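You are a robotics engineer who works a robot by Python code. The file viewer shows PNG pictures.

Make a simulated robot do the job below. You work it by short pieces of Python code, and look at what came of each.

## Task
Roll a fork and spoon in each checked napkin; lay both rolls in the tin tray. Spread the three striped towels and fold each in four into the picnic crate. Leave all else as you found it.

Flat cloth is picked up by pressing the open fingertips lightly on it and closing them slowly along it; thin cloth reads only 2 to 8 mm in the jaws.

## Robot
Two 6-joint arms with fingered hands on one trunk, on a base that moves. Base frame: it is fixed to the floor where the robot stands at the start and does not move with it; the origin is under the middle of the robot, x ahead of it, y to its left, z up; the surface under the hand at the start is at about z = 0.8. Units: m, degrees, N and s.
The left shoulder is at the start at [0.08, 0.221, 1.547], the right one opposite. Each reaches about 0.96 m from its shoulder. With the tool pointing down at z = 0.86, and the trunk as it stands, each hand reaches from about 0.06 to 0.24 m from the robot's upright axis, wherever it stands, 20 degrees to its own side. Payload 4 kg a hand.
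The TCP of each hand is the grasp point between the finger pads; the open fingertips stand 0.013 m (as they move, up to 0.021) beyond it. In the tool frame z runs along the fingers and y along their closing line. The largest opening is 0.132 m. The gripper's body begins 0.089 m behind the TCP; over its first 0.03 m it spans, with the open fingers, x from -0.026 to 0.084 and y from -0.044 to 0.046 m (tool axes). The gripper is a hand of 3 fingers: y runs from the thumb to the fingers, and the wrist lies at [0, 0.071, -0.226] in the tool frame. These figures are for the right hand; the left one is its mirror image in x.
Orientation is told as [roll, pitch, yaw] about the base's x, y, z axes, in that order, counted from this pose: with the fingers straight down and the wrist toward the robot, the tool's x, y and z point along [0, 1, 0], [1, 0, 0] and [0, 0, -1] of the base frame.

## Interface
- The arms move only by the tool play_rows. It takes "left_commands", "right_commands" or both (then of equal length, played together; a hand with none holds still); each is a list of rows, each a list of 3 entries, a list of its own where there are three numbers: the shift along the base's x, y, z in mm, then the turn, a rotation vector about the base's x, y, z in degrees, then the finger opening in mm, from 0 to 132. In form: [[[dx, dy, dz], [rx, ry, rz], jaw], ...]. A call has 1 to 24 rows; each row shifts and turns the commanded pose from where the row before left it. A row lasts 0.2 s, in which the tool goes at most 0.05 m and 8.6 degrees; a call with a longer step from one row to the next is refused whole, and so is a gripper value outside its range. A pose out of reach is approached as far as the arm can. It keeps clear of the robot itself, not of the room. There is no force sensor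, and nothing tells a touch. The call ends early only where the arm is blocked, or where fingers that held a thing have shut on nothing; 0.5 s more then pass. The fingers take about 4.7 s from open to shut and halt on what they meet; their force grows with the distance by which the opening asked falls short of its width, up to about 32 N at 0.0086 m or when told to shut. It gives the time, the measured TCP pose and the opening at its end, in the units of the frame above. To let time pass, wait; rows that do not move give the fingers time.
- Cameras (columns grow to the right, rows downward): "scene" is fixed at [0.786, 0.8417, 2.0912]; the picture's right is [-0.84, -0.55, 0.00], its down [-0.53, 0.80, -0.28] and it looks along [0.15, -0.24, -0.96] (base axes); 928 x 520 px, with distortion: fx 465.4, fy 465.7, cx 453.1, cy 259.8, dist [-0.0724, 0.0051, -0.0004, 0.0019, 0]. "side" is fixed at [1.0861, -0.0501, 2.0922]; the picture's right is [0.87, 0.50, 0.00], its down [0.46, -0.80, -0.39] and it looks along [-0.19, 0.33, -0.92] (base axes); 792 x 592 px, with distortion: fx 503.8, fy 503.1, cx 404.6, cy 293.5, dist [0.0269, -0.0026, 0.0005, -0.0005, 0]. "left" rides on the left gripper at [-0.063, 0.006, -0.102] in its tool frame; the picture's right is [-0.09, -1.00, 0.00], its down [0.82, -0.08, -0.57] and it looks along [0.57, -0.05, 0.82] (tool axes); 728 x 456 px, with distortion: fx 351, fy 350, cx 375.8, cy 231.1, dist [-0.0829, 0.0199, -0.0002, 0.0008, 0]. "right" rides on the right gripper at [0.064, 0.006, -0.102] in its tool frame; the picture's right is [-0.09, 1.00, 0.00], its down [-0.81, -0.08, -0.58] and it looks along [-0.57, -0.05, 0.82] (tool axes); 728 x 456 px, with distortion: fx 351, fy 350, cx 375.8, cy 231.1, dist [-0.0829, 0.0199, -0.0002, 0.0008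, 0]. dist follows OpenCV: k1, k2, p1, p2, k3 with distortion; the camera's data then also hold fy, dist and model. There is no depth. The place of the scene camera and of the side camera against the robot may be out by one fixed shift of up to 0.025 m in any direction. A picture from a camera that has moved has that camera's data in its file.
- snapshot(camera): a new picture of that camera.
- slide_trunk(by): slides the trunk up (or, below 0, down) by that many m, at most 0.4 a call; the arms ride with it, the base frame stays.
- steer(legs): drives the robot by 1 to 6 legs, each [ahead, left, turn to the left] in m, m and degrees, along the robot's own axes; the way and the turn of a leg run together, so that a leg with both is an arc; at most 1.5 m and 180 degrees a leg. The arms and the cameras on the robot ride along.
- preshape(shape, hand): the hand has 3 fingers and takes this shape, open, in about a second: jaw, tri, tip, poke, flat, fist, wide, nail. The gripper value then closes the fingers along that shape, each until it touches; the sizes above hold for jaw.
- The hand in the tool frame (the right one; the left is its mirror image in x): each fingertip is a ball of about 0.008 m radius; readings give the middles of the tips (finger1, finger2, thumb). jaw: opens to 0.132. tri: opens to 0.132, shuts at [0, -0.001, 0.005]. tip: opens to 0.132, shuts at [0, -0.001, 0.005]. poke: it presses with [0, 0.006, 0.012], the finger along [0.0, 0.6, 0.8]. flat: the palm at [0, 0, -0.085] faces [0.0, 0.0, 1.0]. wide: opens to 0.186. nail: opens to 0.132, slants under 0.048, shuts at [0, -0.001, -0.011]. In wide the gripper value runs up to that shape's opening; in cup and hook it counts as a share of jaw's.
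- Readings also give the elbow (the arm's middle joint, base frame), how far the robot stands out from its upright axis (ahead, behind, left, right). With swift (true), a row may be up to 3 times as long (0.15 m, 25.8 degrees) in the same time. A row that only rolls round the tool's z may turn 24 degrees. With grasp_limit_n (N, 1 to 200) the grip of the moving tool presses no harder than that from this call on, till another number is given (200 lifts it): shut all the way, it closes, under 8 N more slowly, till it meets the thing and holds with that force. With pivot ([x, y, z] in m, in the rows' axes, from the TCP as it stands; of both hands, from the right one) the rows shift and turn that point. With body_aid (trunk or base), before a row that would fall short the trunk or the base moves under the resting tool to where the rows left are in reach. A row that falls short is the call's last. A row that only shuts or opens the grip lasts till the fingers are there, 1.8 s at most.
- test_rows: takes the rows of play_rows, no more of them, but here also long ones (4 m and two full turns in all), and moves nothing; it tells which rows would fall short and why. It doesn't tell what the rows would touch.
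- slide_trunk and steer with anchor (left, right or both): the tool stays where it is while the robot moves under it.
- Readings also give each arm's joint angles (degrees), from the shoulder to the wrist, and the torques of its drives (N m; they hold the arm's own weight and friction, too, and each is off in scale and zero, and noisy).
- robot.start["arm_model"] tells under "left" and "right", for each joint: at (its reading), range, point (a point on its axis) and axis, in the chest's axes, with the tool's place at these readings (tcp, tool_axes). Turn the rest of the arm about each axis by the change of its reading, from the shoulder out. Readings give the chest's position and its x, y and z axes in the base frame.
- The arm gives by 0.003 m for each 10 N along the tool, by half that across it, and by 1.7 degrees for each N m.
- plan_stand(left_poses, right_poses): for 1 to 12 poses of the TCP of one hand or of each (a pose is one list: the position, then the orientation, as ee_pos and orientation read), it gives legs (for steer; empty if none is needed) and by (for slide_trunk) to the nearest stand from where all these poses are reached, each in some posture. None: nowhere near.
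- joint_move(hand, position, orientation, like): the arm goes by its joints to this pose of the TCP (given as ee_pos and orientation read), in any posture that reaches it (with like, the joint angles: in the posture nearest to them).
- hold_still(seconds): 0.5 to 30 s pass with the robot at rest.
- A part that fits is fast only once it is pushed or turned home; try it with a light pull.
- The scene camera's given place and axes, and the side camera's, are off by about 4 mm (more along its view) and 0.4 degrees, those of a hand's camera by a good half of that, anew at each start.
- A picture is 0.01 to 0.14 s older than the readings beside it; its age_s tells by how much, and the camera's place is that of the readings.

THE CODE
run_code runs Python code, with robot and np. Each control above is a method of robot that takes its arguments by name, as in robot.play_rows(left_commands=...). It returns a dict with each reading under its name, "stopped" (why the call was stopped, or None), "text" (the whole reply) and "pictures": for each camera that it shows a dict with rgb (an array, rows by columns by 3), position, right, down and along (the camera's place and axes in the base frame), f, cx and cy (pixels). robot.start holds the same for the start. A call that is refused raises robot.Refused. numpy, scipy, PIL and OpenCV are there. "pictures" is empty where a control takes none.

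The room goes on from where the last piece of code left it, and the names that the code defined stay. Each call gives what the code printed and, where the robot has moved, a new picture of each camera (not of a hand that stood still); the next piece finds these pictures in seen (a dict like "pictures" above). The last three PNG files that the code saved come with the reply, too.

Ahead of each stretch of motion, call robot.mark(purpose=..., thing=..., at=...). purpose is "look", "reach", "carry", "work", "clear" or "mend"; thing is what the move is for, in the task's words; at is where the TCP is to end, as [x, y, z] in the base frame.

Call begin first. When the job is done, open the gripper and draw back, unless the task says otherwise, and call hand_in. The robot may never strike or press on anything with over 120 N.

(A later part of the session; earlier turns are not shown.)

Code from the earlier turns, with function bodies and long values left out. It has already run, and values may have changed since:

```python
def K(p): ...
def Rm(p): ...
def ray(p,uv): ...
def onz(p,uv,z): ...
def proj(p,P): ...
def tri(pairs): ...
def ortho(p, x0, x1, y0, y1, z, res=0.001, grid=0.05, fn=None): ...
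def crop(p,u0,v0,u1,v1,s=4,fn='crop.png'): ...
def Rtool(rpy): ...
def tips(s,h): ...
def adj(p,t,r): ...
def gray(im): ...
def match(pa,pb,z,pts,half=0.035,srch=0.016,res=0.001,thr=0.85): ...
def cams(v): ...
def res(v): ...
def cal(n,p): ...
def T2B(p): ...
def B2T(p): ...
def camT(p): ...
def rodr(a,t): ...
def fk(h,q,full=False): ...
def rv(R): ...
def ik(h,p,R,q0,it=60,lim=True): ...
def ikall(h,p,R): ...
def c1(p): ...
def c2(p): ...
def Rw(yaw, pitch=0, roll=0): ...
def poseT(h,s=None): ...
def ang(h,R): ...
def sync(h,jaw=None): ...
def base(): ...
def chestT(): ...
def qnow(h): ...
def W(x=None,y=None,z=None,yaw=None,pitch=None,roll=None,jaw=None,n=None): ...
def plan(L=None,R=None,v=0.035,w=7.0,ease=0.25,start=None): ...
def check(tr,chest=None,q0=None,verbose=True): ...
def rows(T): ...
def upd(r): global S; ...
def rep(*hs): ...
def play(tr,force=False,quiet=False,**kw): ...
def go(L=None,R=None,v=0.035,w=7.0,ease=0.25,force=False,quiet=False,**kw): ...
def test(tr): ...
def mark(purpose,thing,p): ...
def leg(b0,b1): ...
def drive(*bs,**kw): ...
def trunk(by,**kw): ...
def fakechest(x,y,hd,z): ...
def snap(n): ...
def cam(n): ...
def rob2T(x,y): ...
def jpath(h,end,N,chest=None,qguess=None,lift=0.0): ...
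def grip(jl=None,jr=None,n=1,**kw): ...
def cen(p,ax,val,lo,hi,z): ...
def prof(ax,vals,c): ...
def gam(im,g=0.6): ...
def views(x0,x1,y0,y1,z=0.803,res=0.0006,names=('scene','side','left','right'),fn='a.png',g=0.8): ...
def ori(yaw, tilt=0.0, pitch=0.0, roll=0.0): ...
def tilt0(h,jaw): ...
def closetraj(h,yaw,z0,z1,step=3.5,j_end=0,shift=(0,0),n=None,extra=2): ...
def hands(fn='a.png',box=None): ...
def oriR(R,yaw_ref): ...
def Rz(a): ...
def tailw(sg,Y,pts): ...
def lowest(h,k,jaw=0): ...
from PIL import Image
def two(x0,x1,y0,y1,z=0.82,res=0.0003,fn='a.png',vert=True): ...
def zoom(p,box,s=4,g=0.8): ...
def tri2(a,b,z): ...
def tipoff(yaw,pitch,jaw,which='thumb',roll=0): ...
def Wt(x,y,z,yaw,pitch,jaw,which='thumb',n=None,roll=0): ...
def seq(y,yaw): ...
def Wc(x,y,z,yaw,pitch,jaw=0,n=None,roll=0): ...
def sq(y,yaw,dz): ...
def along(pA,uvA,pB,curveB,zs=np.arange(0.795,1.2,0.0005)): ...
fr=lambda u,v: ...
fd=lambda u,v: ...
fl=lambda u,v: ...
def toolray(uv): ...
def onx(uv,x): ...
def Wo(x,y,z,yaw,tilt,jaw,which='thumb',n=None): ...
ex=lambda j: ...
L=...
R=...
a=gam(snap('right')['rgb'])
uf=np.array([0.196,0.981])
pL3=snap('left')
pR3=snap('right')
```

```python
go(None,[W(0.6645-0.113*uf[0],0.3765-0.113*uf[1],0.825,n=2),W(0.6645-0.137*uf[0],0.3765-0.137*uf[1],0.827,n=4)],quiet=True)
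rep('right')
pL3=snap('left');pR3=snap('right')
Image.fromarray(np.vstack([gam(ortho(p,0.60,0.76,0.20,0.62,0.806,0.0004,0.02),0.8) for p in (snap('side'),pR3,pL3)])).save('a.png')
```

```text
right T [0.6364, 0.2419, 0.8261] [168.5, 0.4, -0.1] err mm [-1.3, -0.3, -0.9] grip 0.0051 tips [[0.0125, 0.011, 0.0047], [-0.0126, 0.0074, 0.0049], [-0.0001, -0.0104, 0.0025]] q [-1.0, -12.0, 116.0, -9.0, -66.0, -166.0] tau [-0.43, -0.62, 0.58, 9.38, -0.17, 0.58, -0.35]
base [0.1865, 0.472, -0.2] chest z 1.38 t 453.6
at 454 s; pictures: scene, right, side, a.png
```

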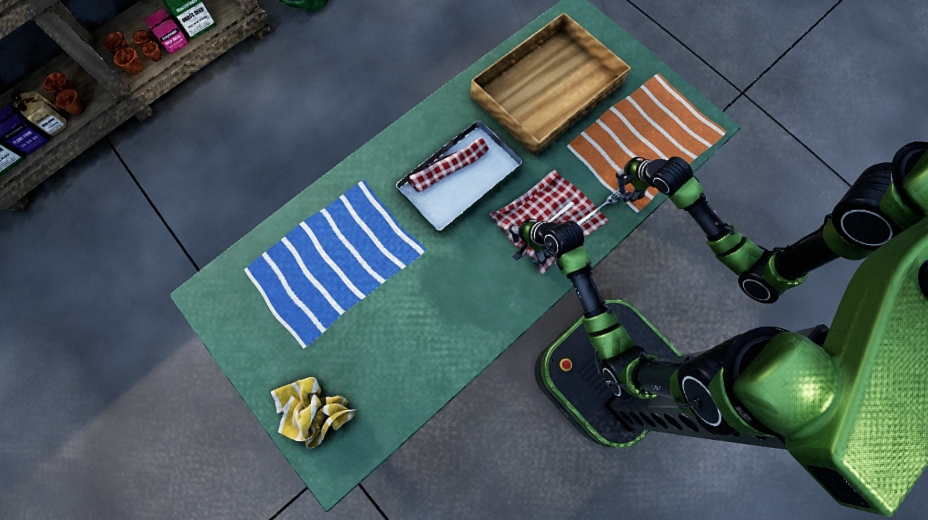

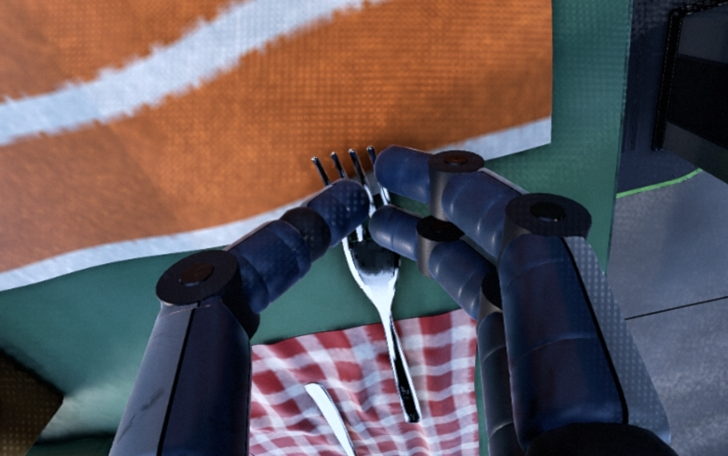

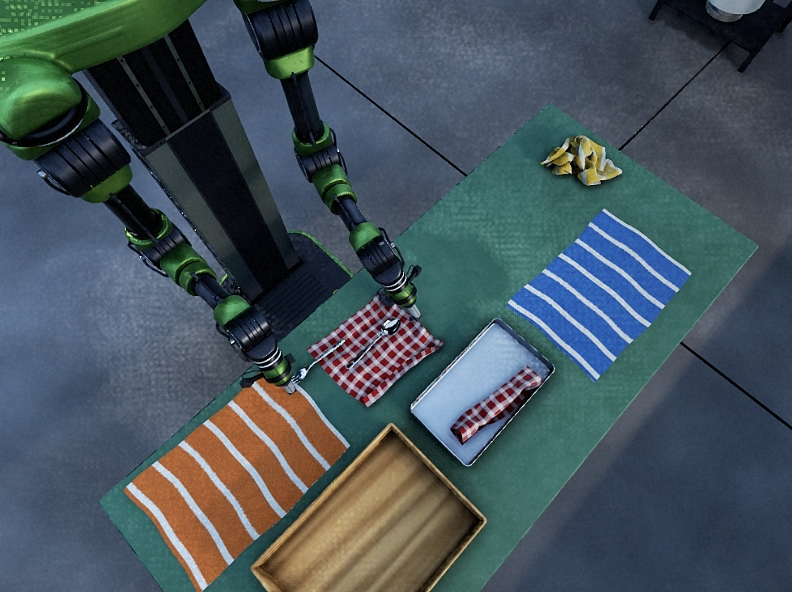

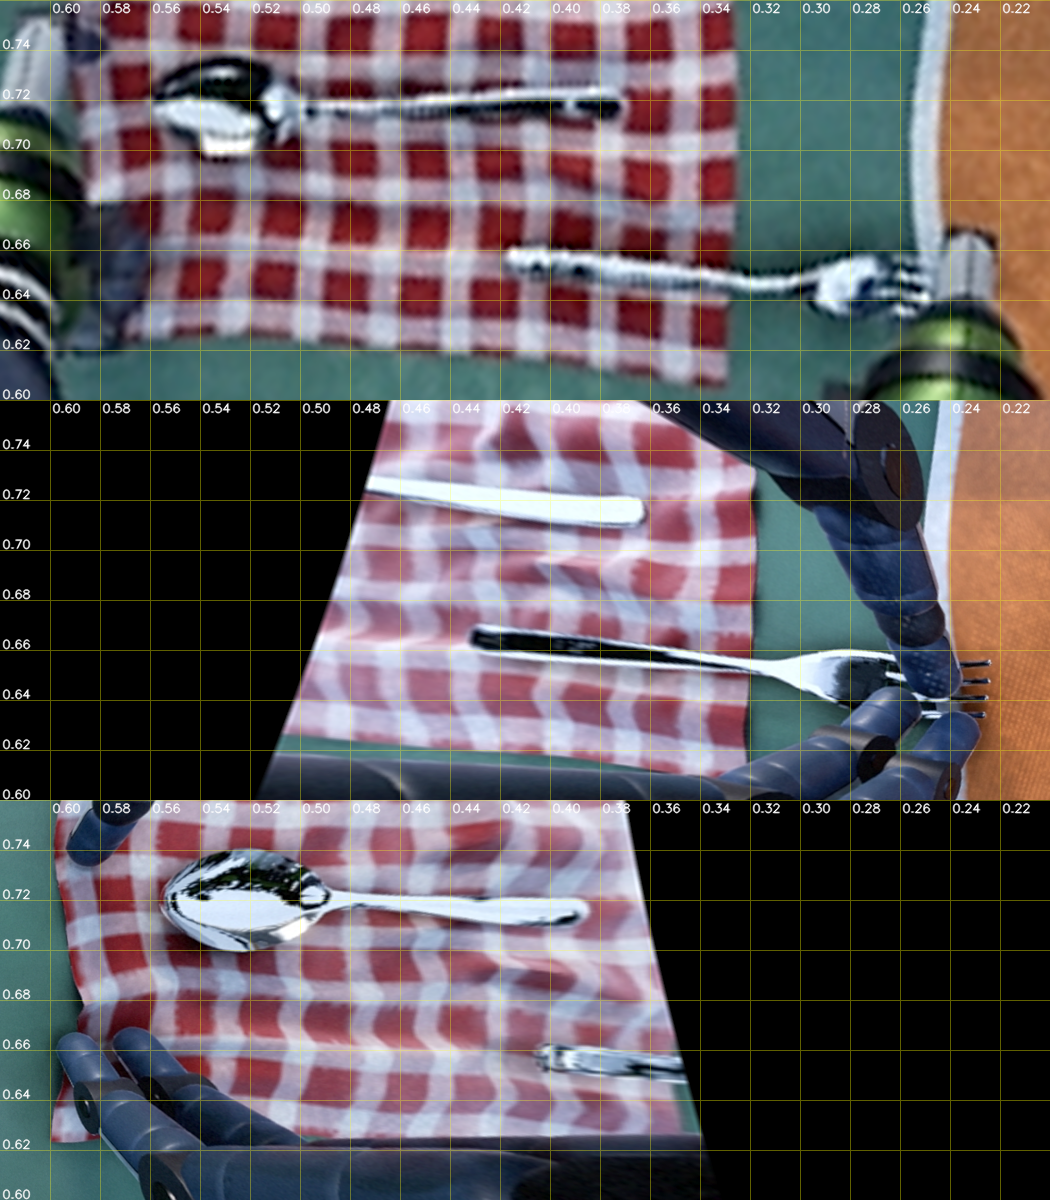

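```python
go([W(0.70,0.583,0.812,n=2),W(0.70,0.585,0.828,n=2),W(0.68,0.61,0.85,-175,2,0,56,n=3),W(0.66,0.62,0.865,-175,4,0,46,n=3)],
   [W(z=0.828,jaw=14,n=2),W(0.638,0.245,0.842,jaw=22,n=2),W(0.645,0.29,0.85,171,0,0,22,n=3),W(0.650,0.325,0.846,174,0,0,22,n=3)],quiet=True)
pR4=snap('right')
Image.fromarray(np.vstack([gam(ortho(p,0.61,0.69,0.20,0.45,0.808,0.00022,0.02),0.8) for p in (snap('side'),snap('scene'),pR4)])).save('a.png')
rep('right')
```

```text
right T [0.6494, 0.3249, 0.8451] [174.0, -0.1, 0.2] err mm [-0.6, -0.1, -0.9] grip 0.0234 tips [[0.0117, 0.0191, 0.0054], [-0.0121, 0.0188, 0.0042], [-0.0002, -0.021, 0.0044]] q [-15.0, -8.0, 116.0, -14.0, -70.0, -159.0] tau [-0.95, -0.24, 1.49, 9.12, -0.01, 0.59, -0.42]
base [0.1865, 0.472, -0.2] chest z 1.3799 t 457.1
at 457 s; pictures: scene, right, left, side, a.png
```

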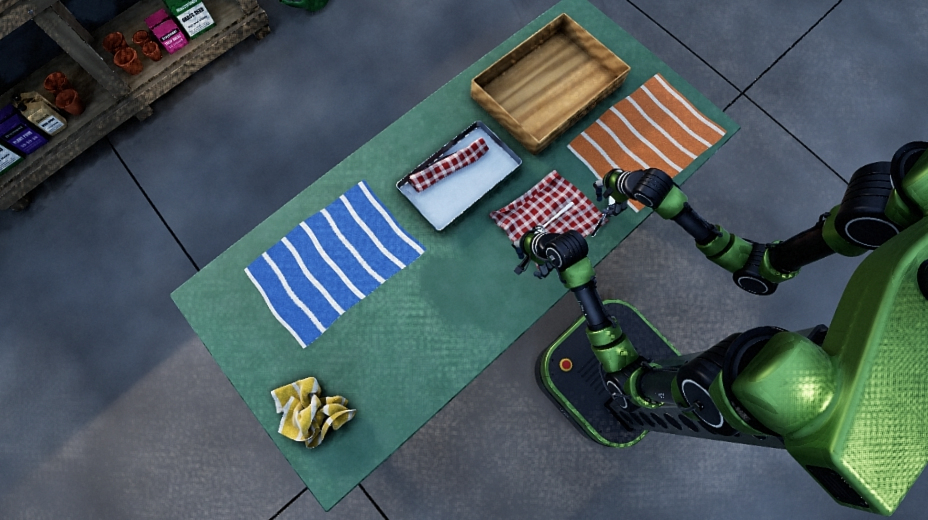

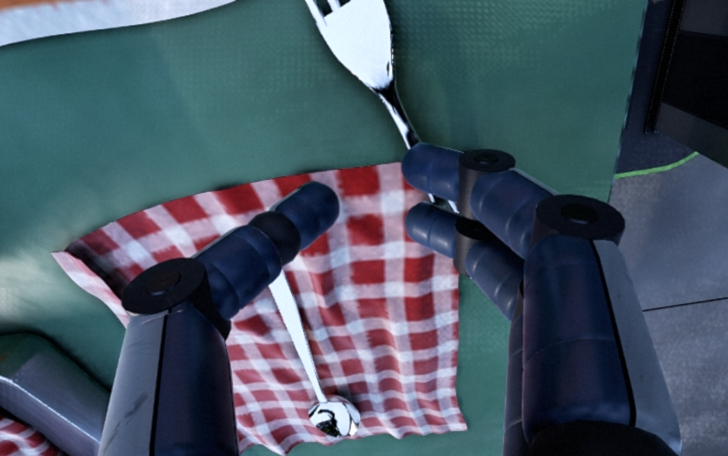

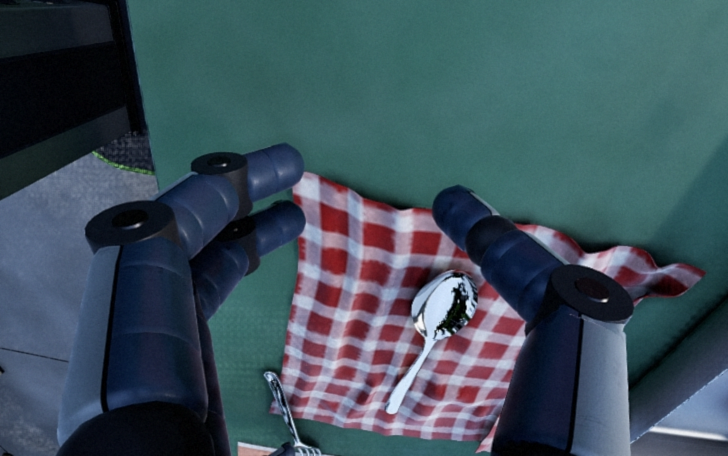

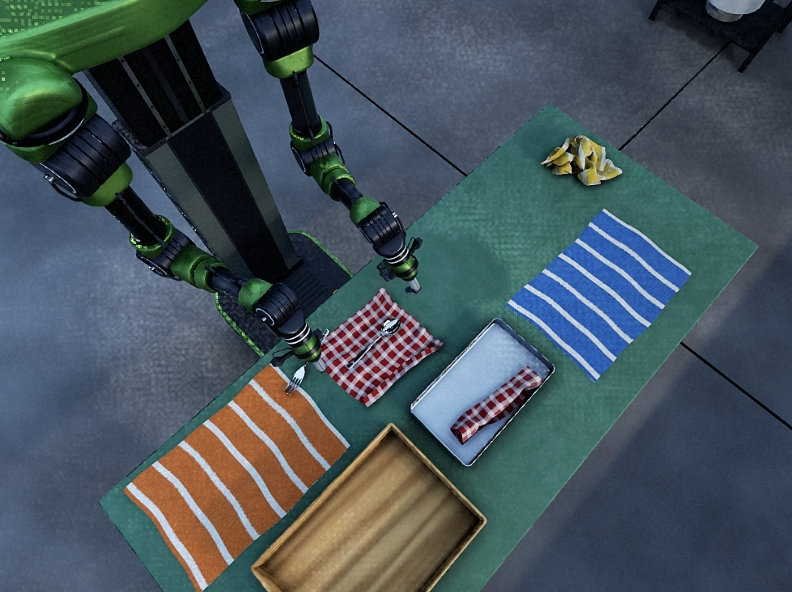

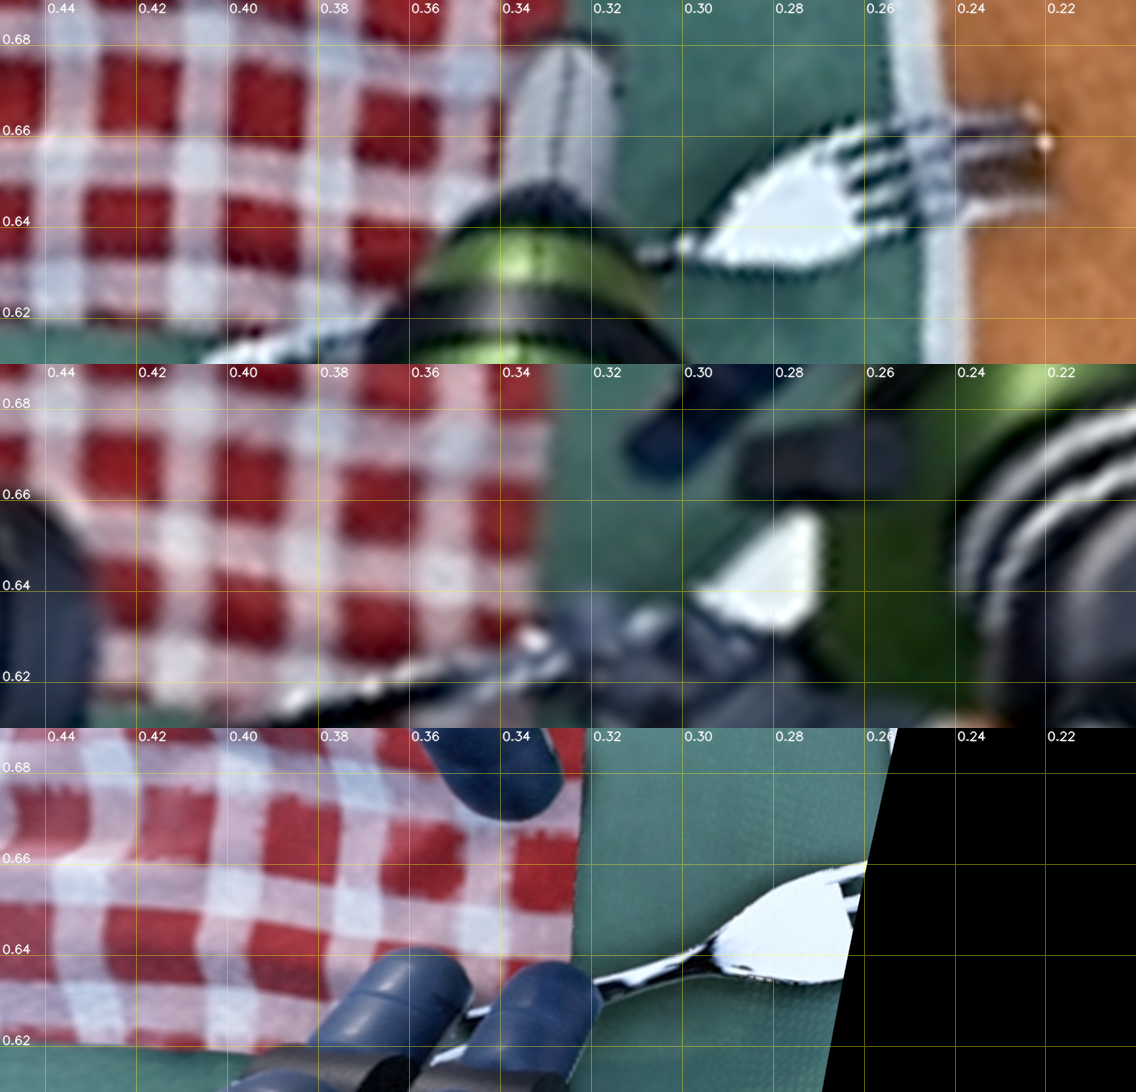

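```python
go(None,[W(0.638,0.313,0.834,182,0,0,22,n=3),W(0.6345,0.309,0.8165,jaw=22,n=4,**ori(184.5,tilt0('right',22)))])
grip(None,0,grasp_limit_n=5.5);grip(None,0)
rep('right')
go(None,[W(z=0.823,n=3),W(0.640,0.318,0.838,n=3)],quiet=True)
rep('right')
```

```text
right 8 rows err 0.0099 margin [92.0, 55.0, 31.0, 150.0, 45.0, 0.0] maxstep 4.0 end [-10.0, -11.0, 113.0, -4.0, -64.0, -172.0]
Traceback (most recent call last):
  File "code161", line 1, in <module>
    go(None,[W(0.638,0.313,0.834,182,0,0,22,n=3),W(0.6345,0.309,0.8165,jaw=22,n=4,**ori(184.5,tilt0('right',22)))])
    ~~^^^^^^^^^^^^^^^^^^^^^^^^^^^^^^^^^^^^^^^^^^^^^^^^^^^^^^^^^^^^^^^^^^^^^^^^^^^^^^^^^^^^^^^^^^^^^^^^^^^^^^^^^^^^^
  File "code9", line 95, in go
    def go(L=None,R=None,v=0.035,w=7.0,ease=0.25,force=False,quiet=False,**kw): return play(plan(L,R,v,w,ease),force,quiet,**kw)
                                                                                       ~~~~^^^^^^^^^^^^^^^^^^^^^^^^^^^^^^^^^^^^^
  File "code9", line 85, in play
    if not good and not force: raise RuntimeError('own IK check failed')
                               ^^^^^^^^^^^^^^^^^^^^^^^^^^^^^^^^^^^^^^^^^
RuntimeError: own IK check failed
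at 457 s; pictures: none, as the robot has not moved
```

```python
go(None,[W(0.638,0.313,0.834,178,0,0,26,n=3),W(0.6345,0.309,0.8165,jaw=26,n=4,**ori(179,tilt0('right',22)))])
grip(None,0,grasp_limit_n=5.5);grip(None,0)
rep('right')
go(None,[W(z=0.823,n=3),W(0.640,0.318,0.838,n=3)],quiet=True)
rep('right')
```

```text
right 8 rows err 0.0001 margin [92.0, 55.0, 31.0, 150.0, 45.0, 5.0] maxstep 2.0 end [-11.0, -11.0, 113.0, -9.0, -65.0, -167.0]
right T [0.6338, 0.3093, 0.8152] [178.9, 0.9, 0.2] err mm [-0.7, 0.3, -1.3] grip 0.0031 tips [[0.0108, 0.0089, 0.0049], [-0.0111, 0.0095, 0.006], [-0.0002, -0.0109, 0.0038]] q [-12.0, -11.0, 114.0, -9.0, -64.0, -166.0] tau [-0.66, -0.9, 1.45, 9.1, -0.08, 0.6, -0.44]
base [0.1865, 0.472, -0.2] chest z 1.3799 t 461.3
right T [0.6392, 0.3181, 0.8365] [178.8, 0.9, 0.2] err mm [-0.8, 0.1, -1.5] grip 0.0027 tips [[0.0108, 0.0089, 0.0049], [-0.0117, 0.0095, 0.0046], [-0.0002, -0.0109, 0.0038]] q [-13.0, -10.0, 116.0, -9.0, -68.0, -166.0] tau [-1.45, 0.83, 1.45, 9.82, -0.01, 0.48, -0.32]
base [0.1865, 0.472, -0.2] chest z 1.3799 t 463.1
at 463 s; pictures: scene, right, side
```

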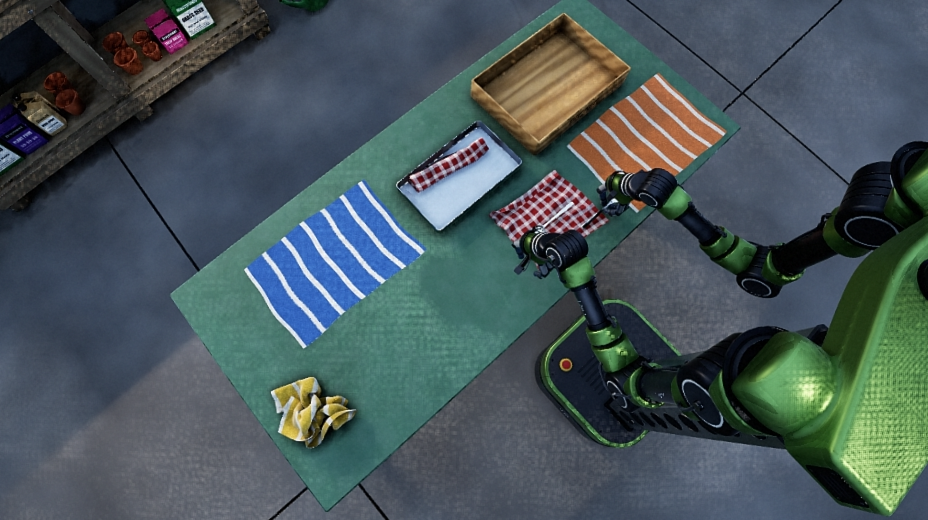

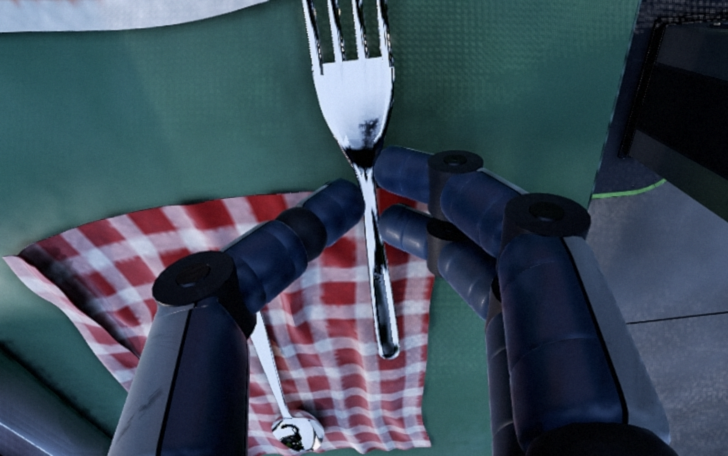

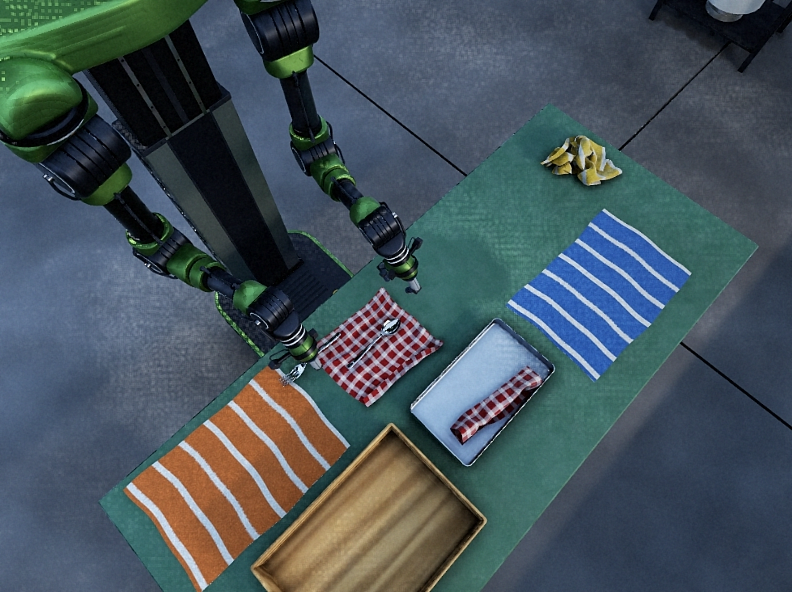

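```python
pR4=snap('right');sd=snap('side')
Image.fromarray(np.vstack([gam(ortho(sd,0.60,0.76,0.20,0.62,0.828,0.0004,0.02),0.8),gam(ortho(pR4,0.60,0.76,0.20,0.62,0.828,0.0004,0.02),0.8),gam(ortho(sd,0.60,0.76,0.20,0.62,0.806,0.0004,0.02),0.8)])).save('a.png')
```

```text
at 463 s; pictures: a.png
```

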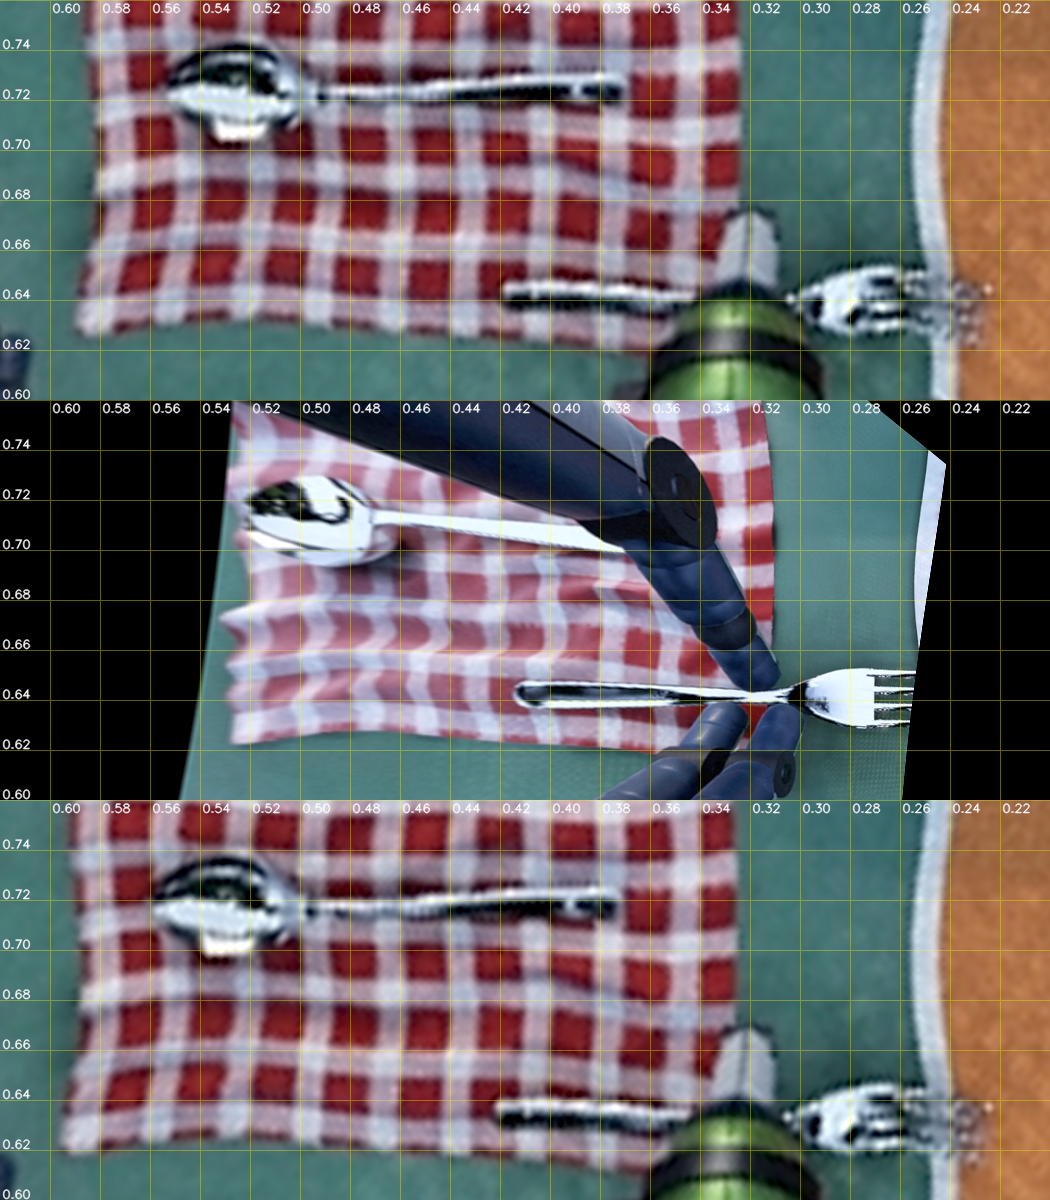

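```python
mark('mend','fork',[0.692,0.459,0.8176])
o=ori(180,0.8)
go(None,[W(0.665,0.385,0.843,180,0.8,0,0),W(0.688,0.452,0.836,180,0.8,0,0),W(0.692,0.459,0.826,n=2),W(0.692,0.459,0.8178,n=3)],v=0.025,quiet=True)
rep('right')
go(None,[W(0.6895,0.459,0.8178,jaw=13,n=2),W(0.6875,0.459,0.8182,jaw=13,n=2),W(0.686,0.457,0.838,jaw=16,n=2)],ease=0,quiet=True)
mark('work','checked napkin',[0.513,0.535,0.8156])
go([W(0.645,0.59,0.858,-177,6,0,46),Wt(0.653,0.535,0.835,-180,8,46,n=3)],[W(0.655,0.43,0.85,180,4,0,32,n=2),Wt(0.645,0.397,0.835,180,8,46,n=3)])
views(0.58,0.88,0.31,0.63,0.804,0.0005,names=('side','scene','left','right'),fn='a.png')
```

```text
right T [0.6912, 0.4596, 0.8164] [179.7, 1.0, 0.1] err mm [-0.8, 0.6, -1.4] grip 0.0027 tips [[0.0108, 0.0089, 0.0049], [-0.0117, 0.0095, 0.0046], [-0.0002, -0.0109, 0.0038]] q [-30.0, 5.0, 97.0, -20.0, -68.0, -148.0] tau [-1.29, 2.97, 1.8, 10.09, -0.2, 0.63, -0.38]
base [0.1865, 0.472, -0.2] chest z 1.3799 t 466.2
left 6 rows err 0.0000 margin [81.0, 63.0, 32.0, 150.0, 36.0, 9.0] maxstep 3.0 end [-26.0, -3.0, 111.0, -14.0, -79.0, -155.0]
right 6 rows err 0.0000 margin [77.0, 62.0, 34.0, 144.0, 36.0, 16.0] maxstep 3.0 end [-25.0, -4.0, 113.0, -13.0, -79.0, -156.0]
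arm gap (axes) 0.138
at 470 s; pictures: scene, right, left, side, a.png
```

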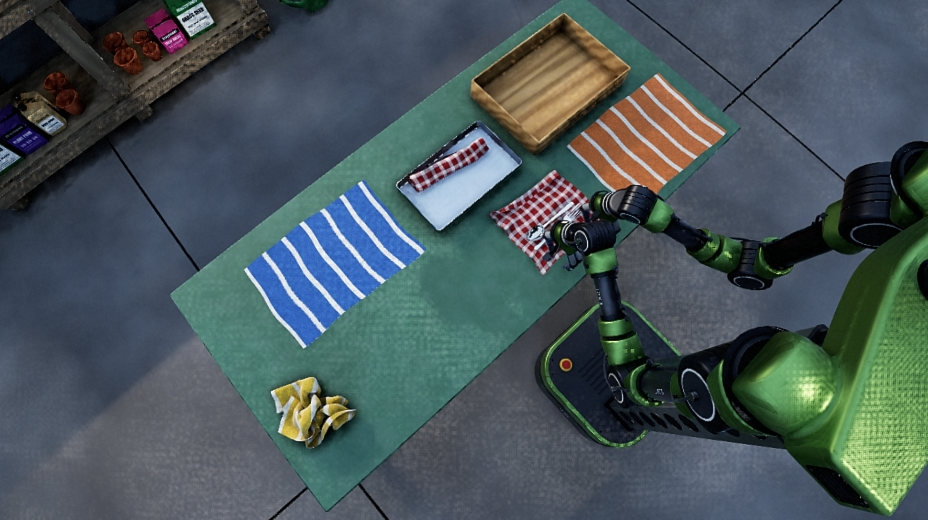

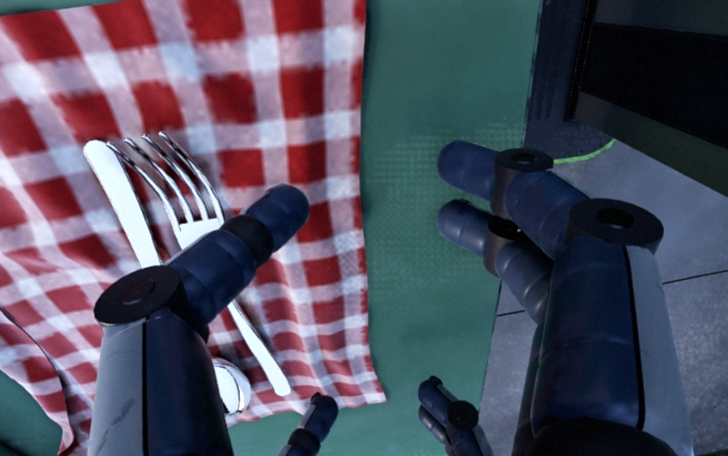

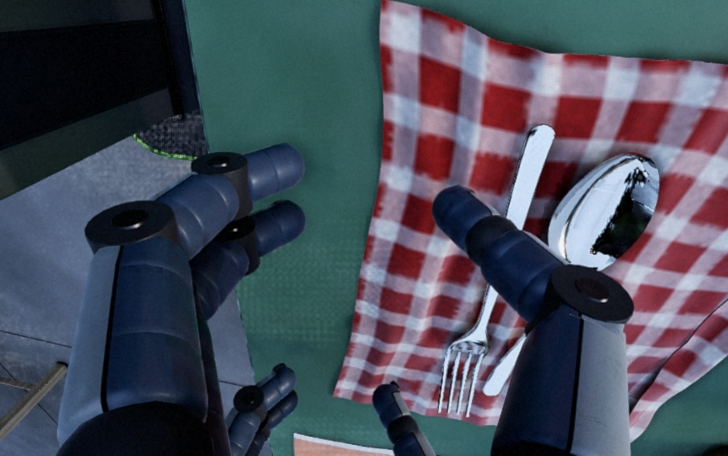

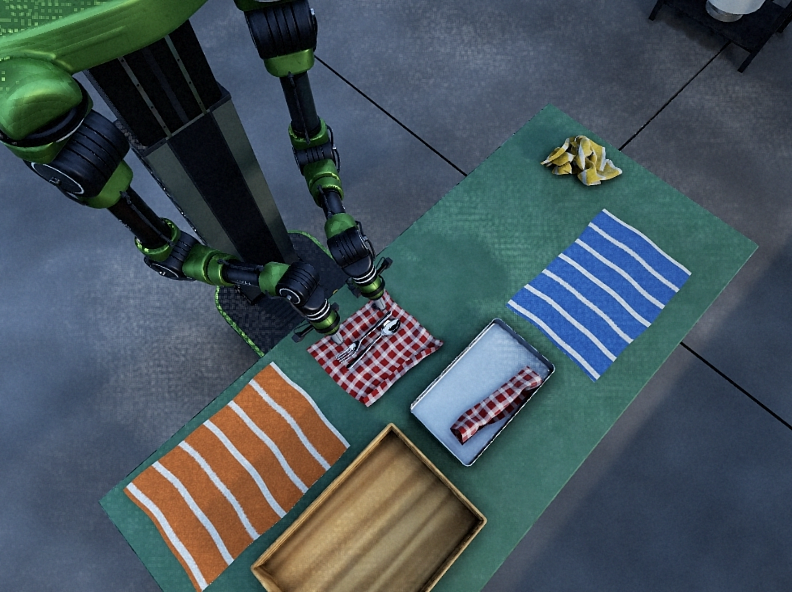

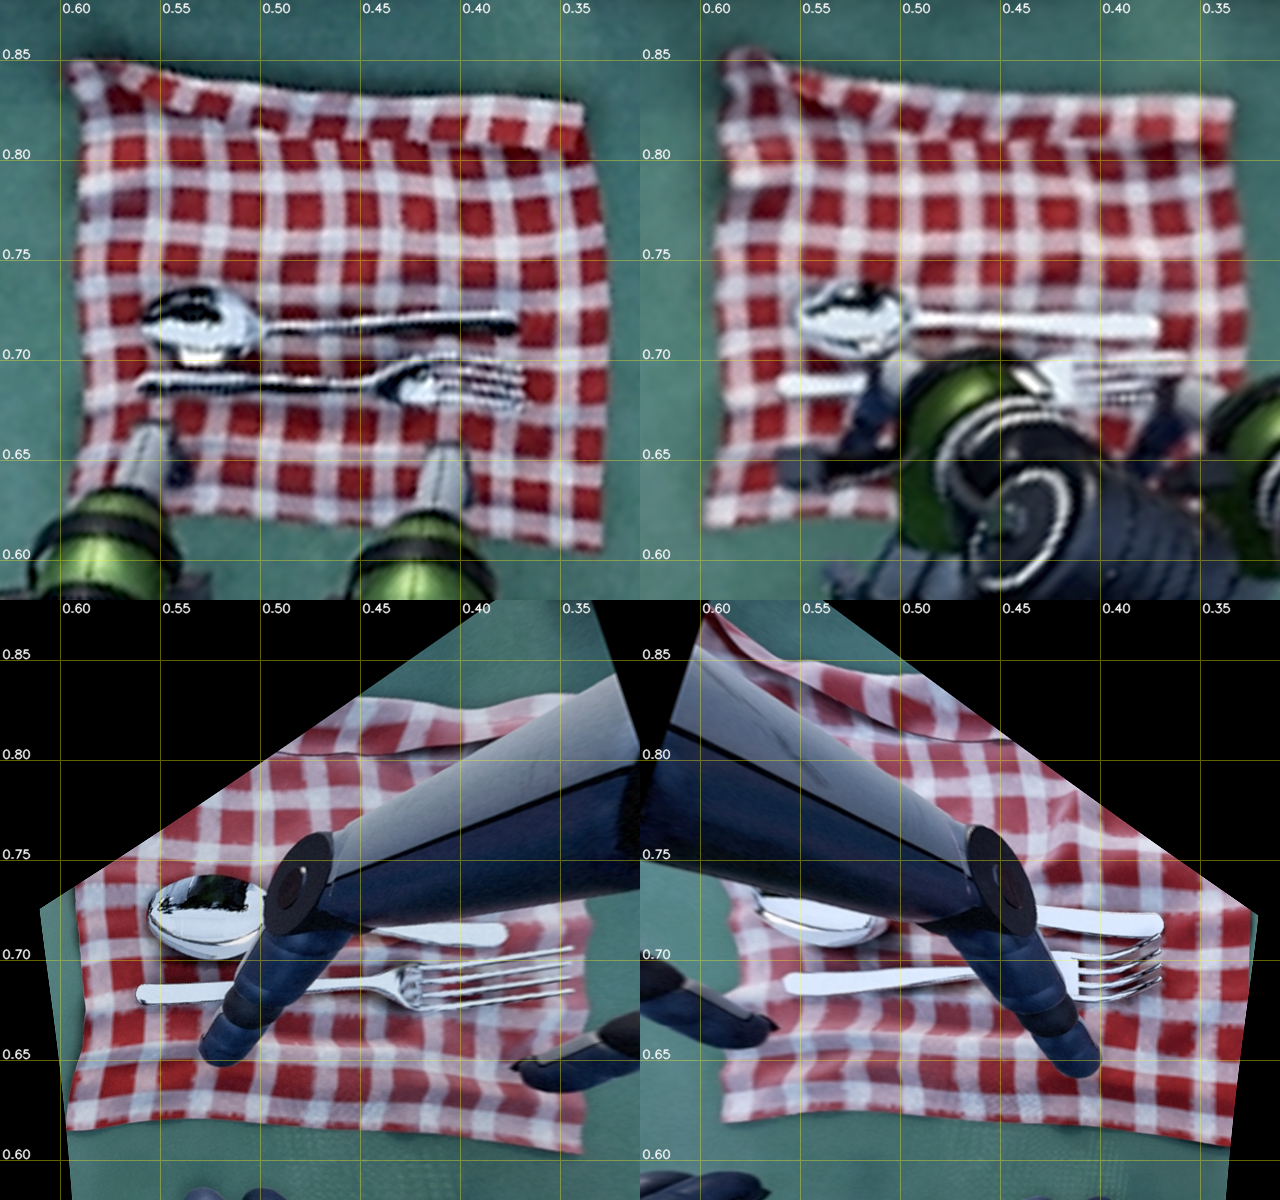

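```python
yL,yR=0.530,0.392
L=[Wt(0.649,yL,0.8075,-180,8,46,n=4),Wt(0.649,yL,0.8072,-180,8,46,n=1),Wt(0.635,yL+0.001,0.8072,-180,8,46,n=2),Wt(0.543,yL+0.002,0.8072,-180,8,46,n=7)]
R=[Wt(0.641,yR,0.8075,180,8,46,n=4),Wt(0.641,yR,0.8072,180,8,46,n=1),Wt(0.628,yR,0.8072,180,8,46,n=2),Wt(0.543,yR+0.001,0.8072,180,8,46,n=7)]
go(L,R,grasp_limit_n=13)
rep()
views(0.49,0.79,0.31,0.63,0.804,0.0005,names=('side','scene','left','right'),fn='a.png')
```

```text
left 16 rows err 0.0001 margin [70.0, 48.0, 27.0, 145.0, 36.0, 17.0] maxstep 2.0 end [-37.0, -18.0, 120.0, -19.0, -77.0, -143.0]
right 16 rows err 0.0001 margin [73.0, 47.0, 26.0, 146.0, 36.0, 16.0] maxstep 2.0 end [-34.0, -19.0, 121.0, -18.0, -76.0, -145.0]
arm gap (axes) 0.138
left T [0.5161, 0.5312, 0.8185] [-180.1, 7.3, -0.2] err mm [3.2, -0.8, 3.0] grip 0.0452 tips [[-0.0122, 0.0317, 0.0057], [0.0122, 0.0324, 0.0058], [-0.0001, -0.0319, 0.0044]] q [-38.0, -18.0, 121.0, -20.0, -77.0, -142.0] tau [0.7, -1.35, -0.01, 2.8, 0.62, -0.42, 0.14]
right T [0.5144, 0.3933, 0.8181] [180.0, 7.0, -0.0] err mm [1.6, 0.3, 2.6] grip 0.0452 tips [[0.0123, 0.0311, 0.0051], [-0.0121, 0.0316, 0.0049], [0.0002, -0.0311, 0.0041]] q [-35.0, -20.0, 122.0, -19.0, -75.0, -145.0] tau [-0.79, -5.95, 0.98, 4.86, 0.54, -0.09, -0.34]
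base [0.1865, 0.472, -0.2] chest z 1.38 t 473.3
at 473 s; pictures: scene, right, left, side, a.png
```

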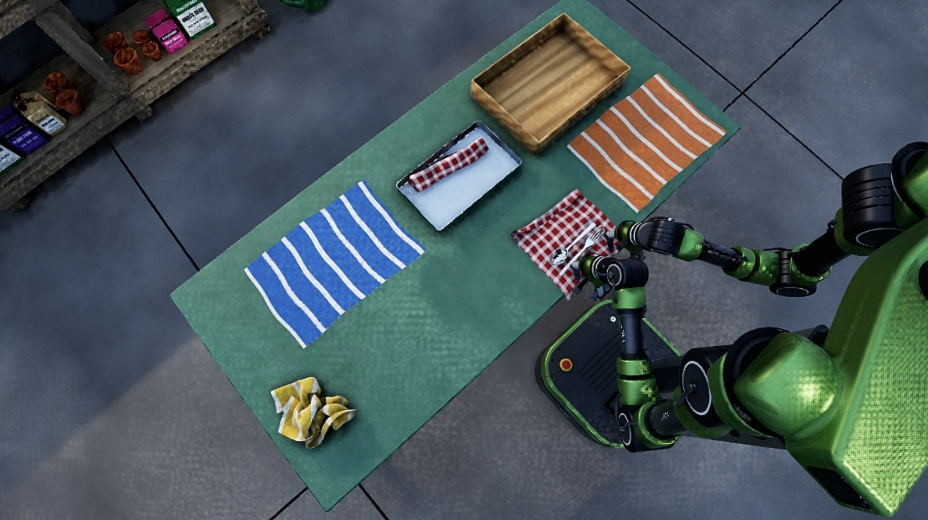

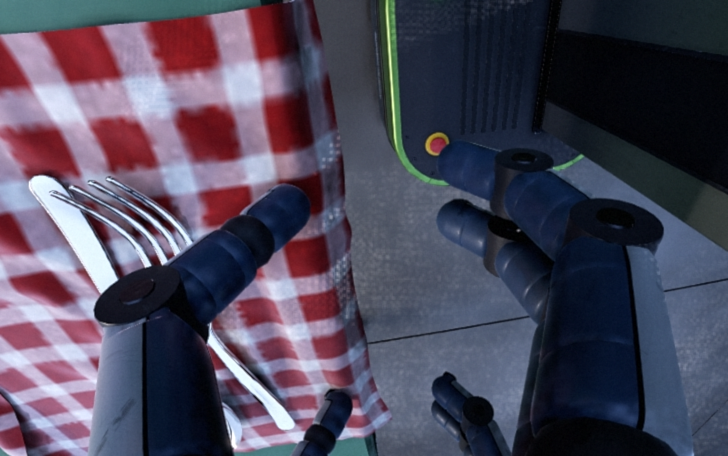

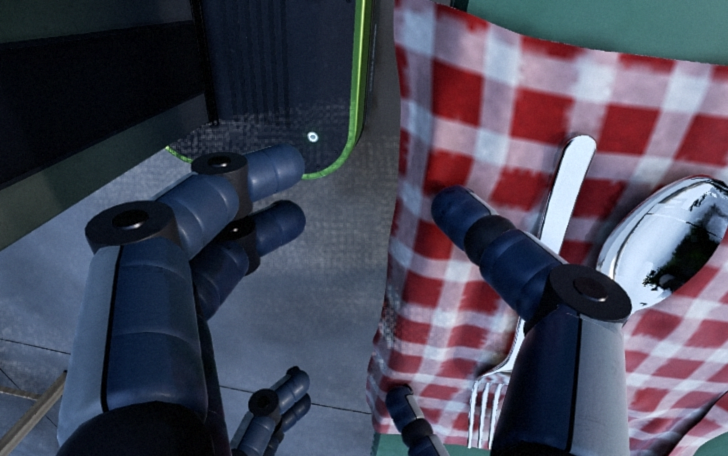

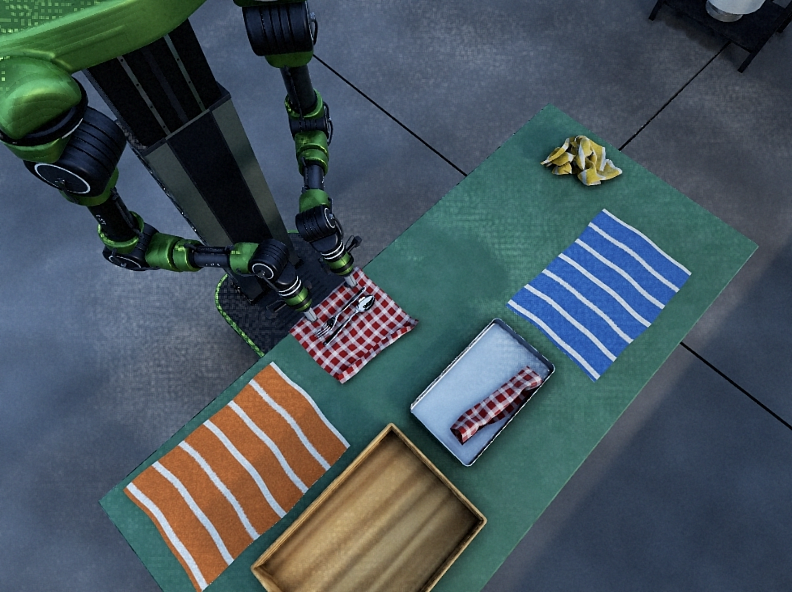

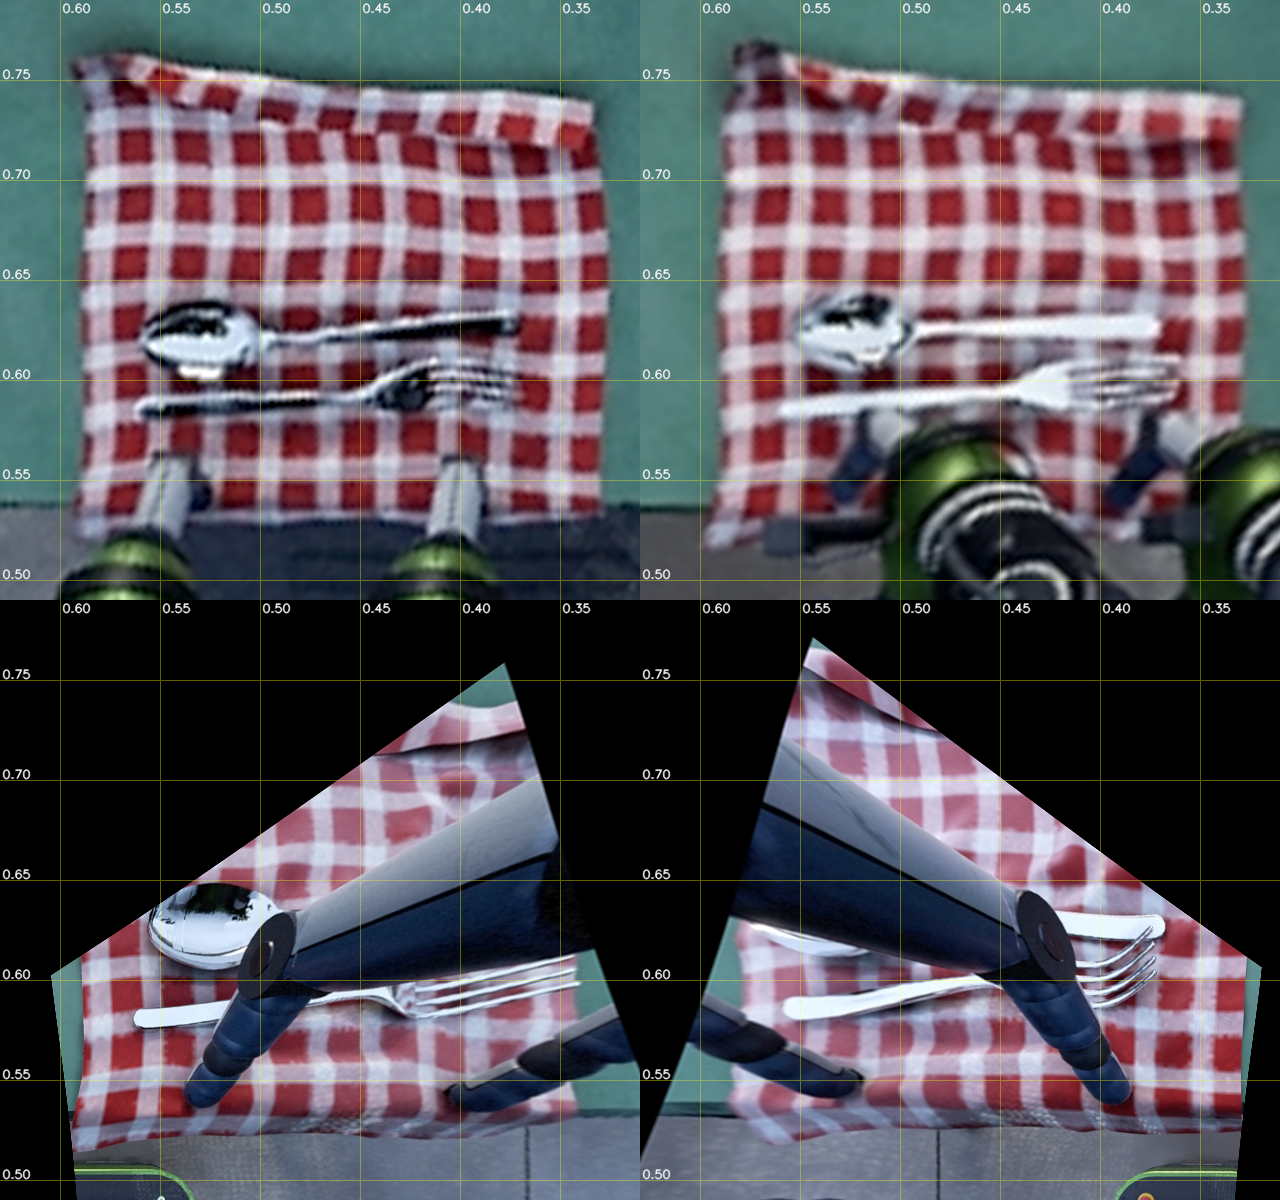

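```python
yL,yR=0.531,0.393
def sc(y,yaw):
    return [Wt(0.545,y,0.817,yaw,-4,46),Wt(0.548,y,0.816,yaw,-30,46),Wt(0.512,y,0.7715,yaw,-45,46,'f'),Wt(0.5235,y,0.773,yaw,-45,46,'f',n=2),Wt(0.523,y,0.780,yaw,-45,46,'f',n=1.5),Wt(0.5175,y,0.7915,yaw,-45,46,'f',n=2)]
go(sc(yL,-180),sc(yR,180))
hands('b.png')
rep()
```

```text
left 15 rows err 0.0001 margin [37.0, 36.0, 24.0, 73.0, 38.0, 29.0] maxstep 11.0 end [-68.0, -30.0, 108.0, -89.0, -68.0, -79.0]
right 15 rows err 0.0001 margin [39.0, 34.0, 23.0, 72.0, 39.0, 27.0] maxstep 12.0 end [-66.0, -32.0, 109.0, -90.0, -66.0, -78.0]
arm gap (axes) 0.138
left T [0.5373, 0.5306, 0.8171] [-180.0, -45.1, 0.0] err mm [1.4, -0.4, 0.1] grip 0.0464 tips [[-0.0122, 0.0317, 0.0057], [0.0122, 0.0324, 0.0058], [-0.0001, -0.0319, 0.0044]] q [-69.0, -30.0, 108.0, -89.0, -69.0, -79.0] tau [1.03, -2.32, -0.32, 6.79, -0.76, -0.05, 0.01]
right T [0.5353, 0.393, 0.8165] [179.9, -45.2, 0.1] err mm [-0.6, 0.0, -0.5] grip 0.0452 tips [[0.0123, 0.0311, 0.0051], [-0.0121, 0.0316, 0.0049], [0.0005, -0.0319, 0.0045]] q [-68.0, -32.0, 109.0, -90.0, -67.0, -77.0] tau [-0.54, -5.75, 1.28, 8.41, -0.62, 0.07, -0.45]
base [0.1865, 0.472, -0.2] chest z 1.3799 t 476.8
at 477 s; pictures: scene, right, left, side, b.png
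```

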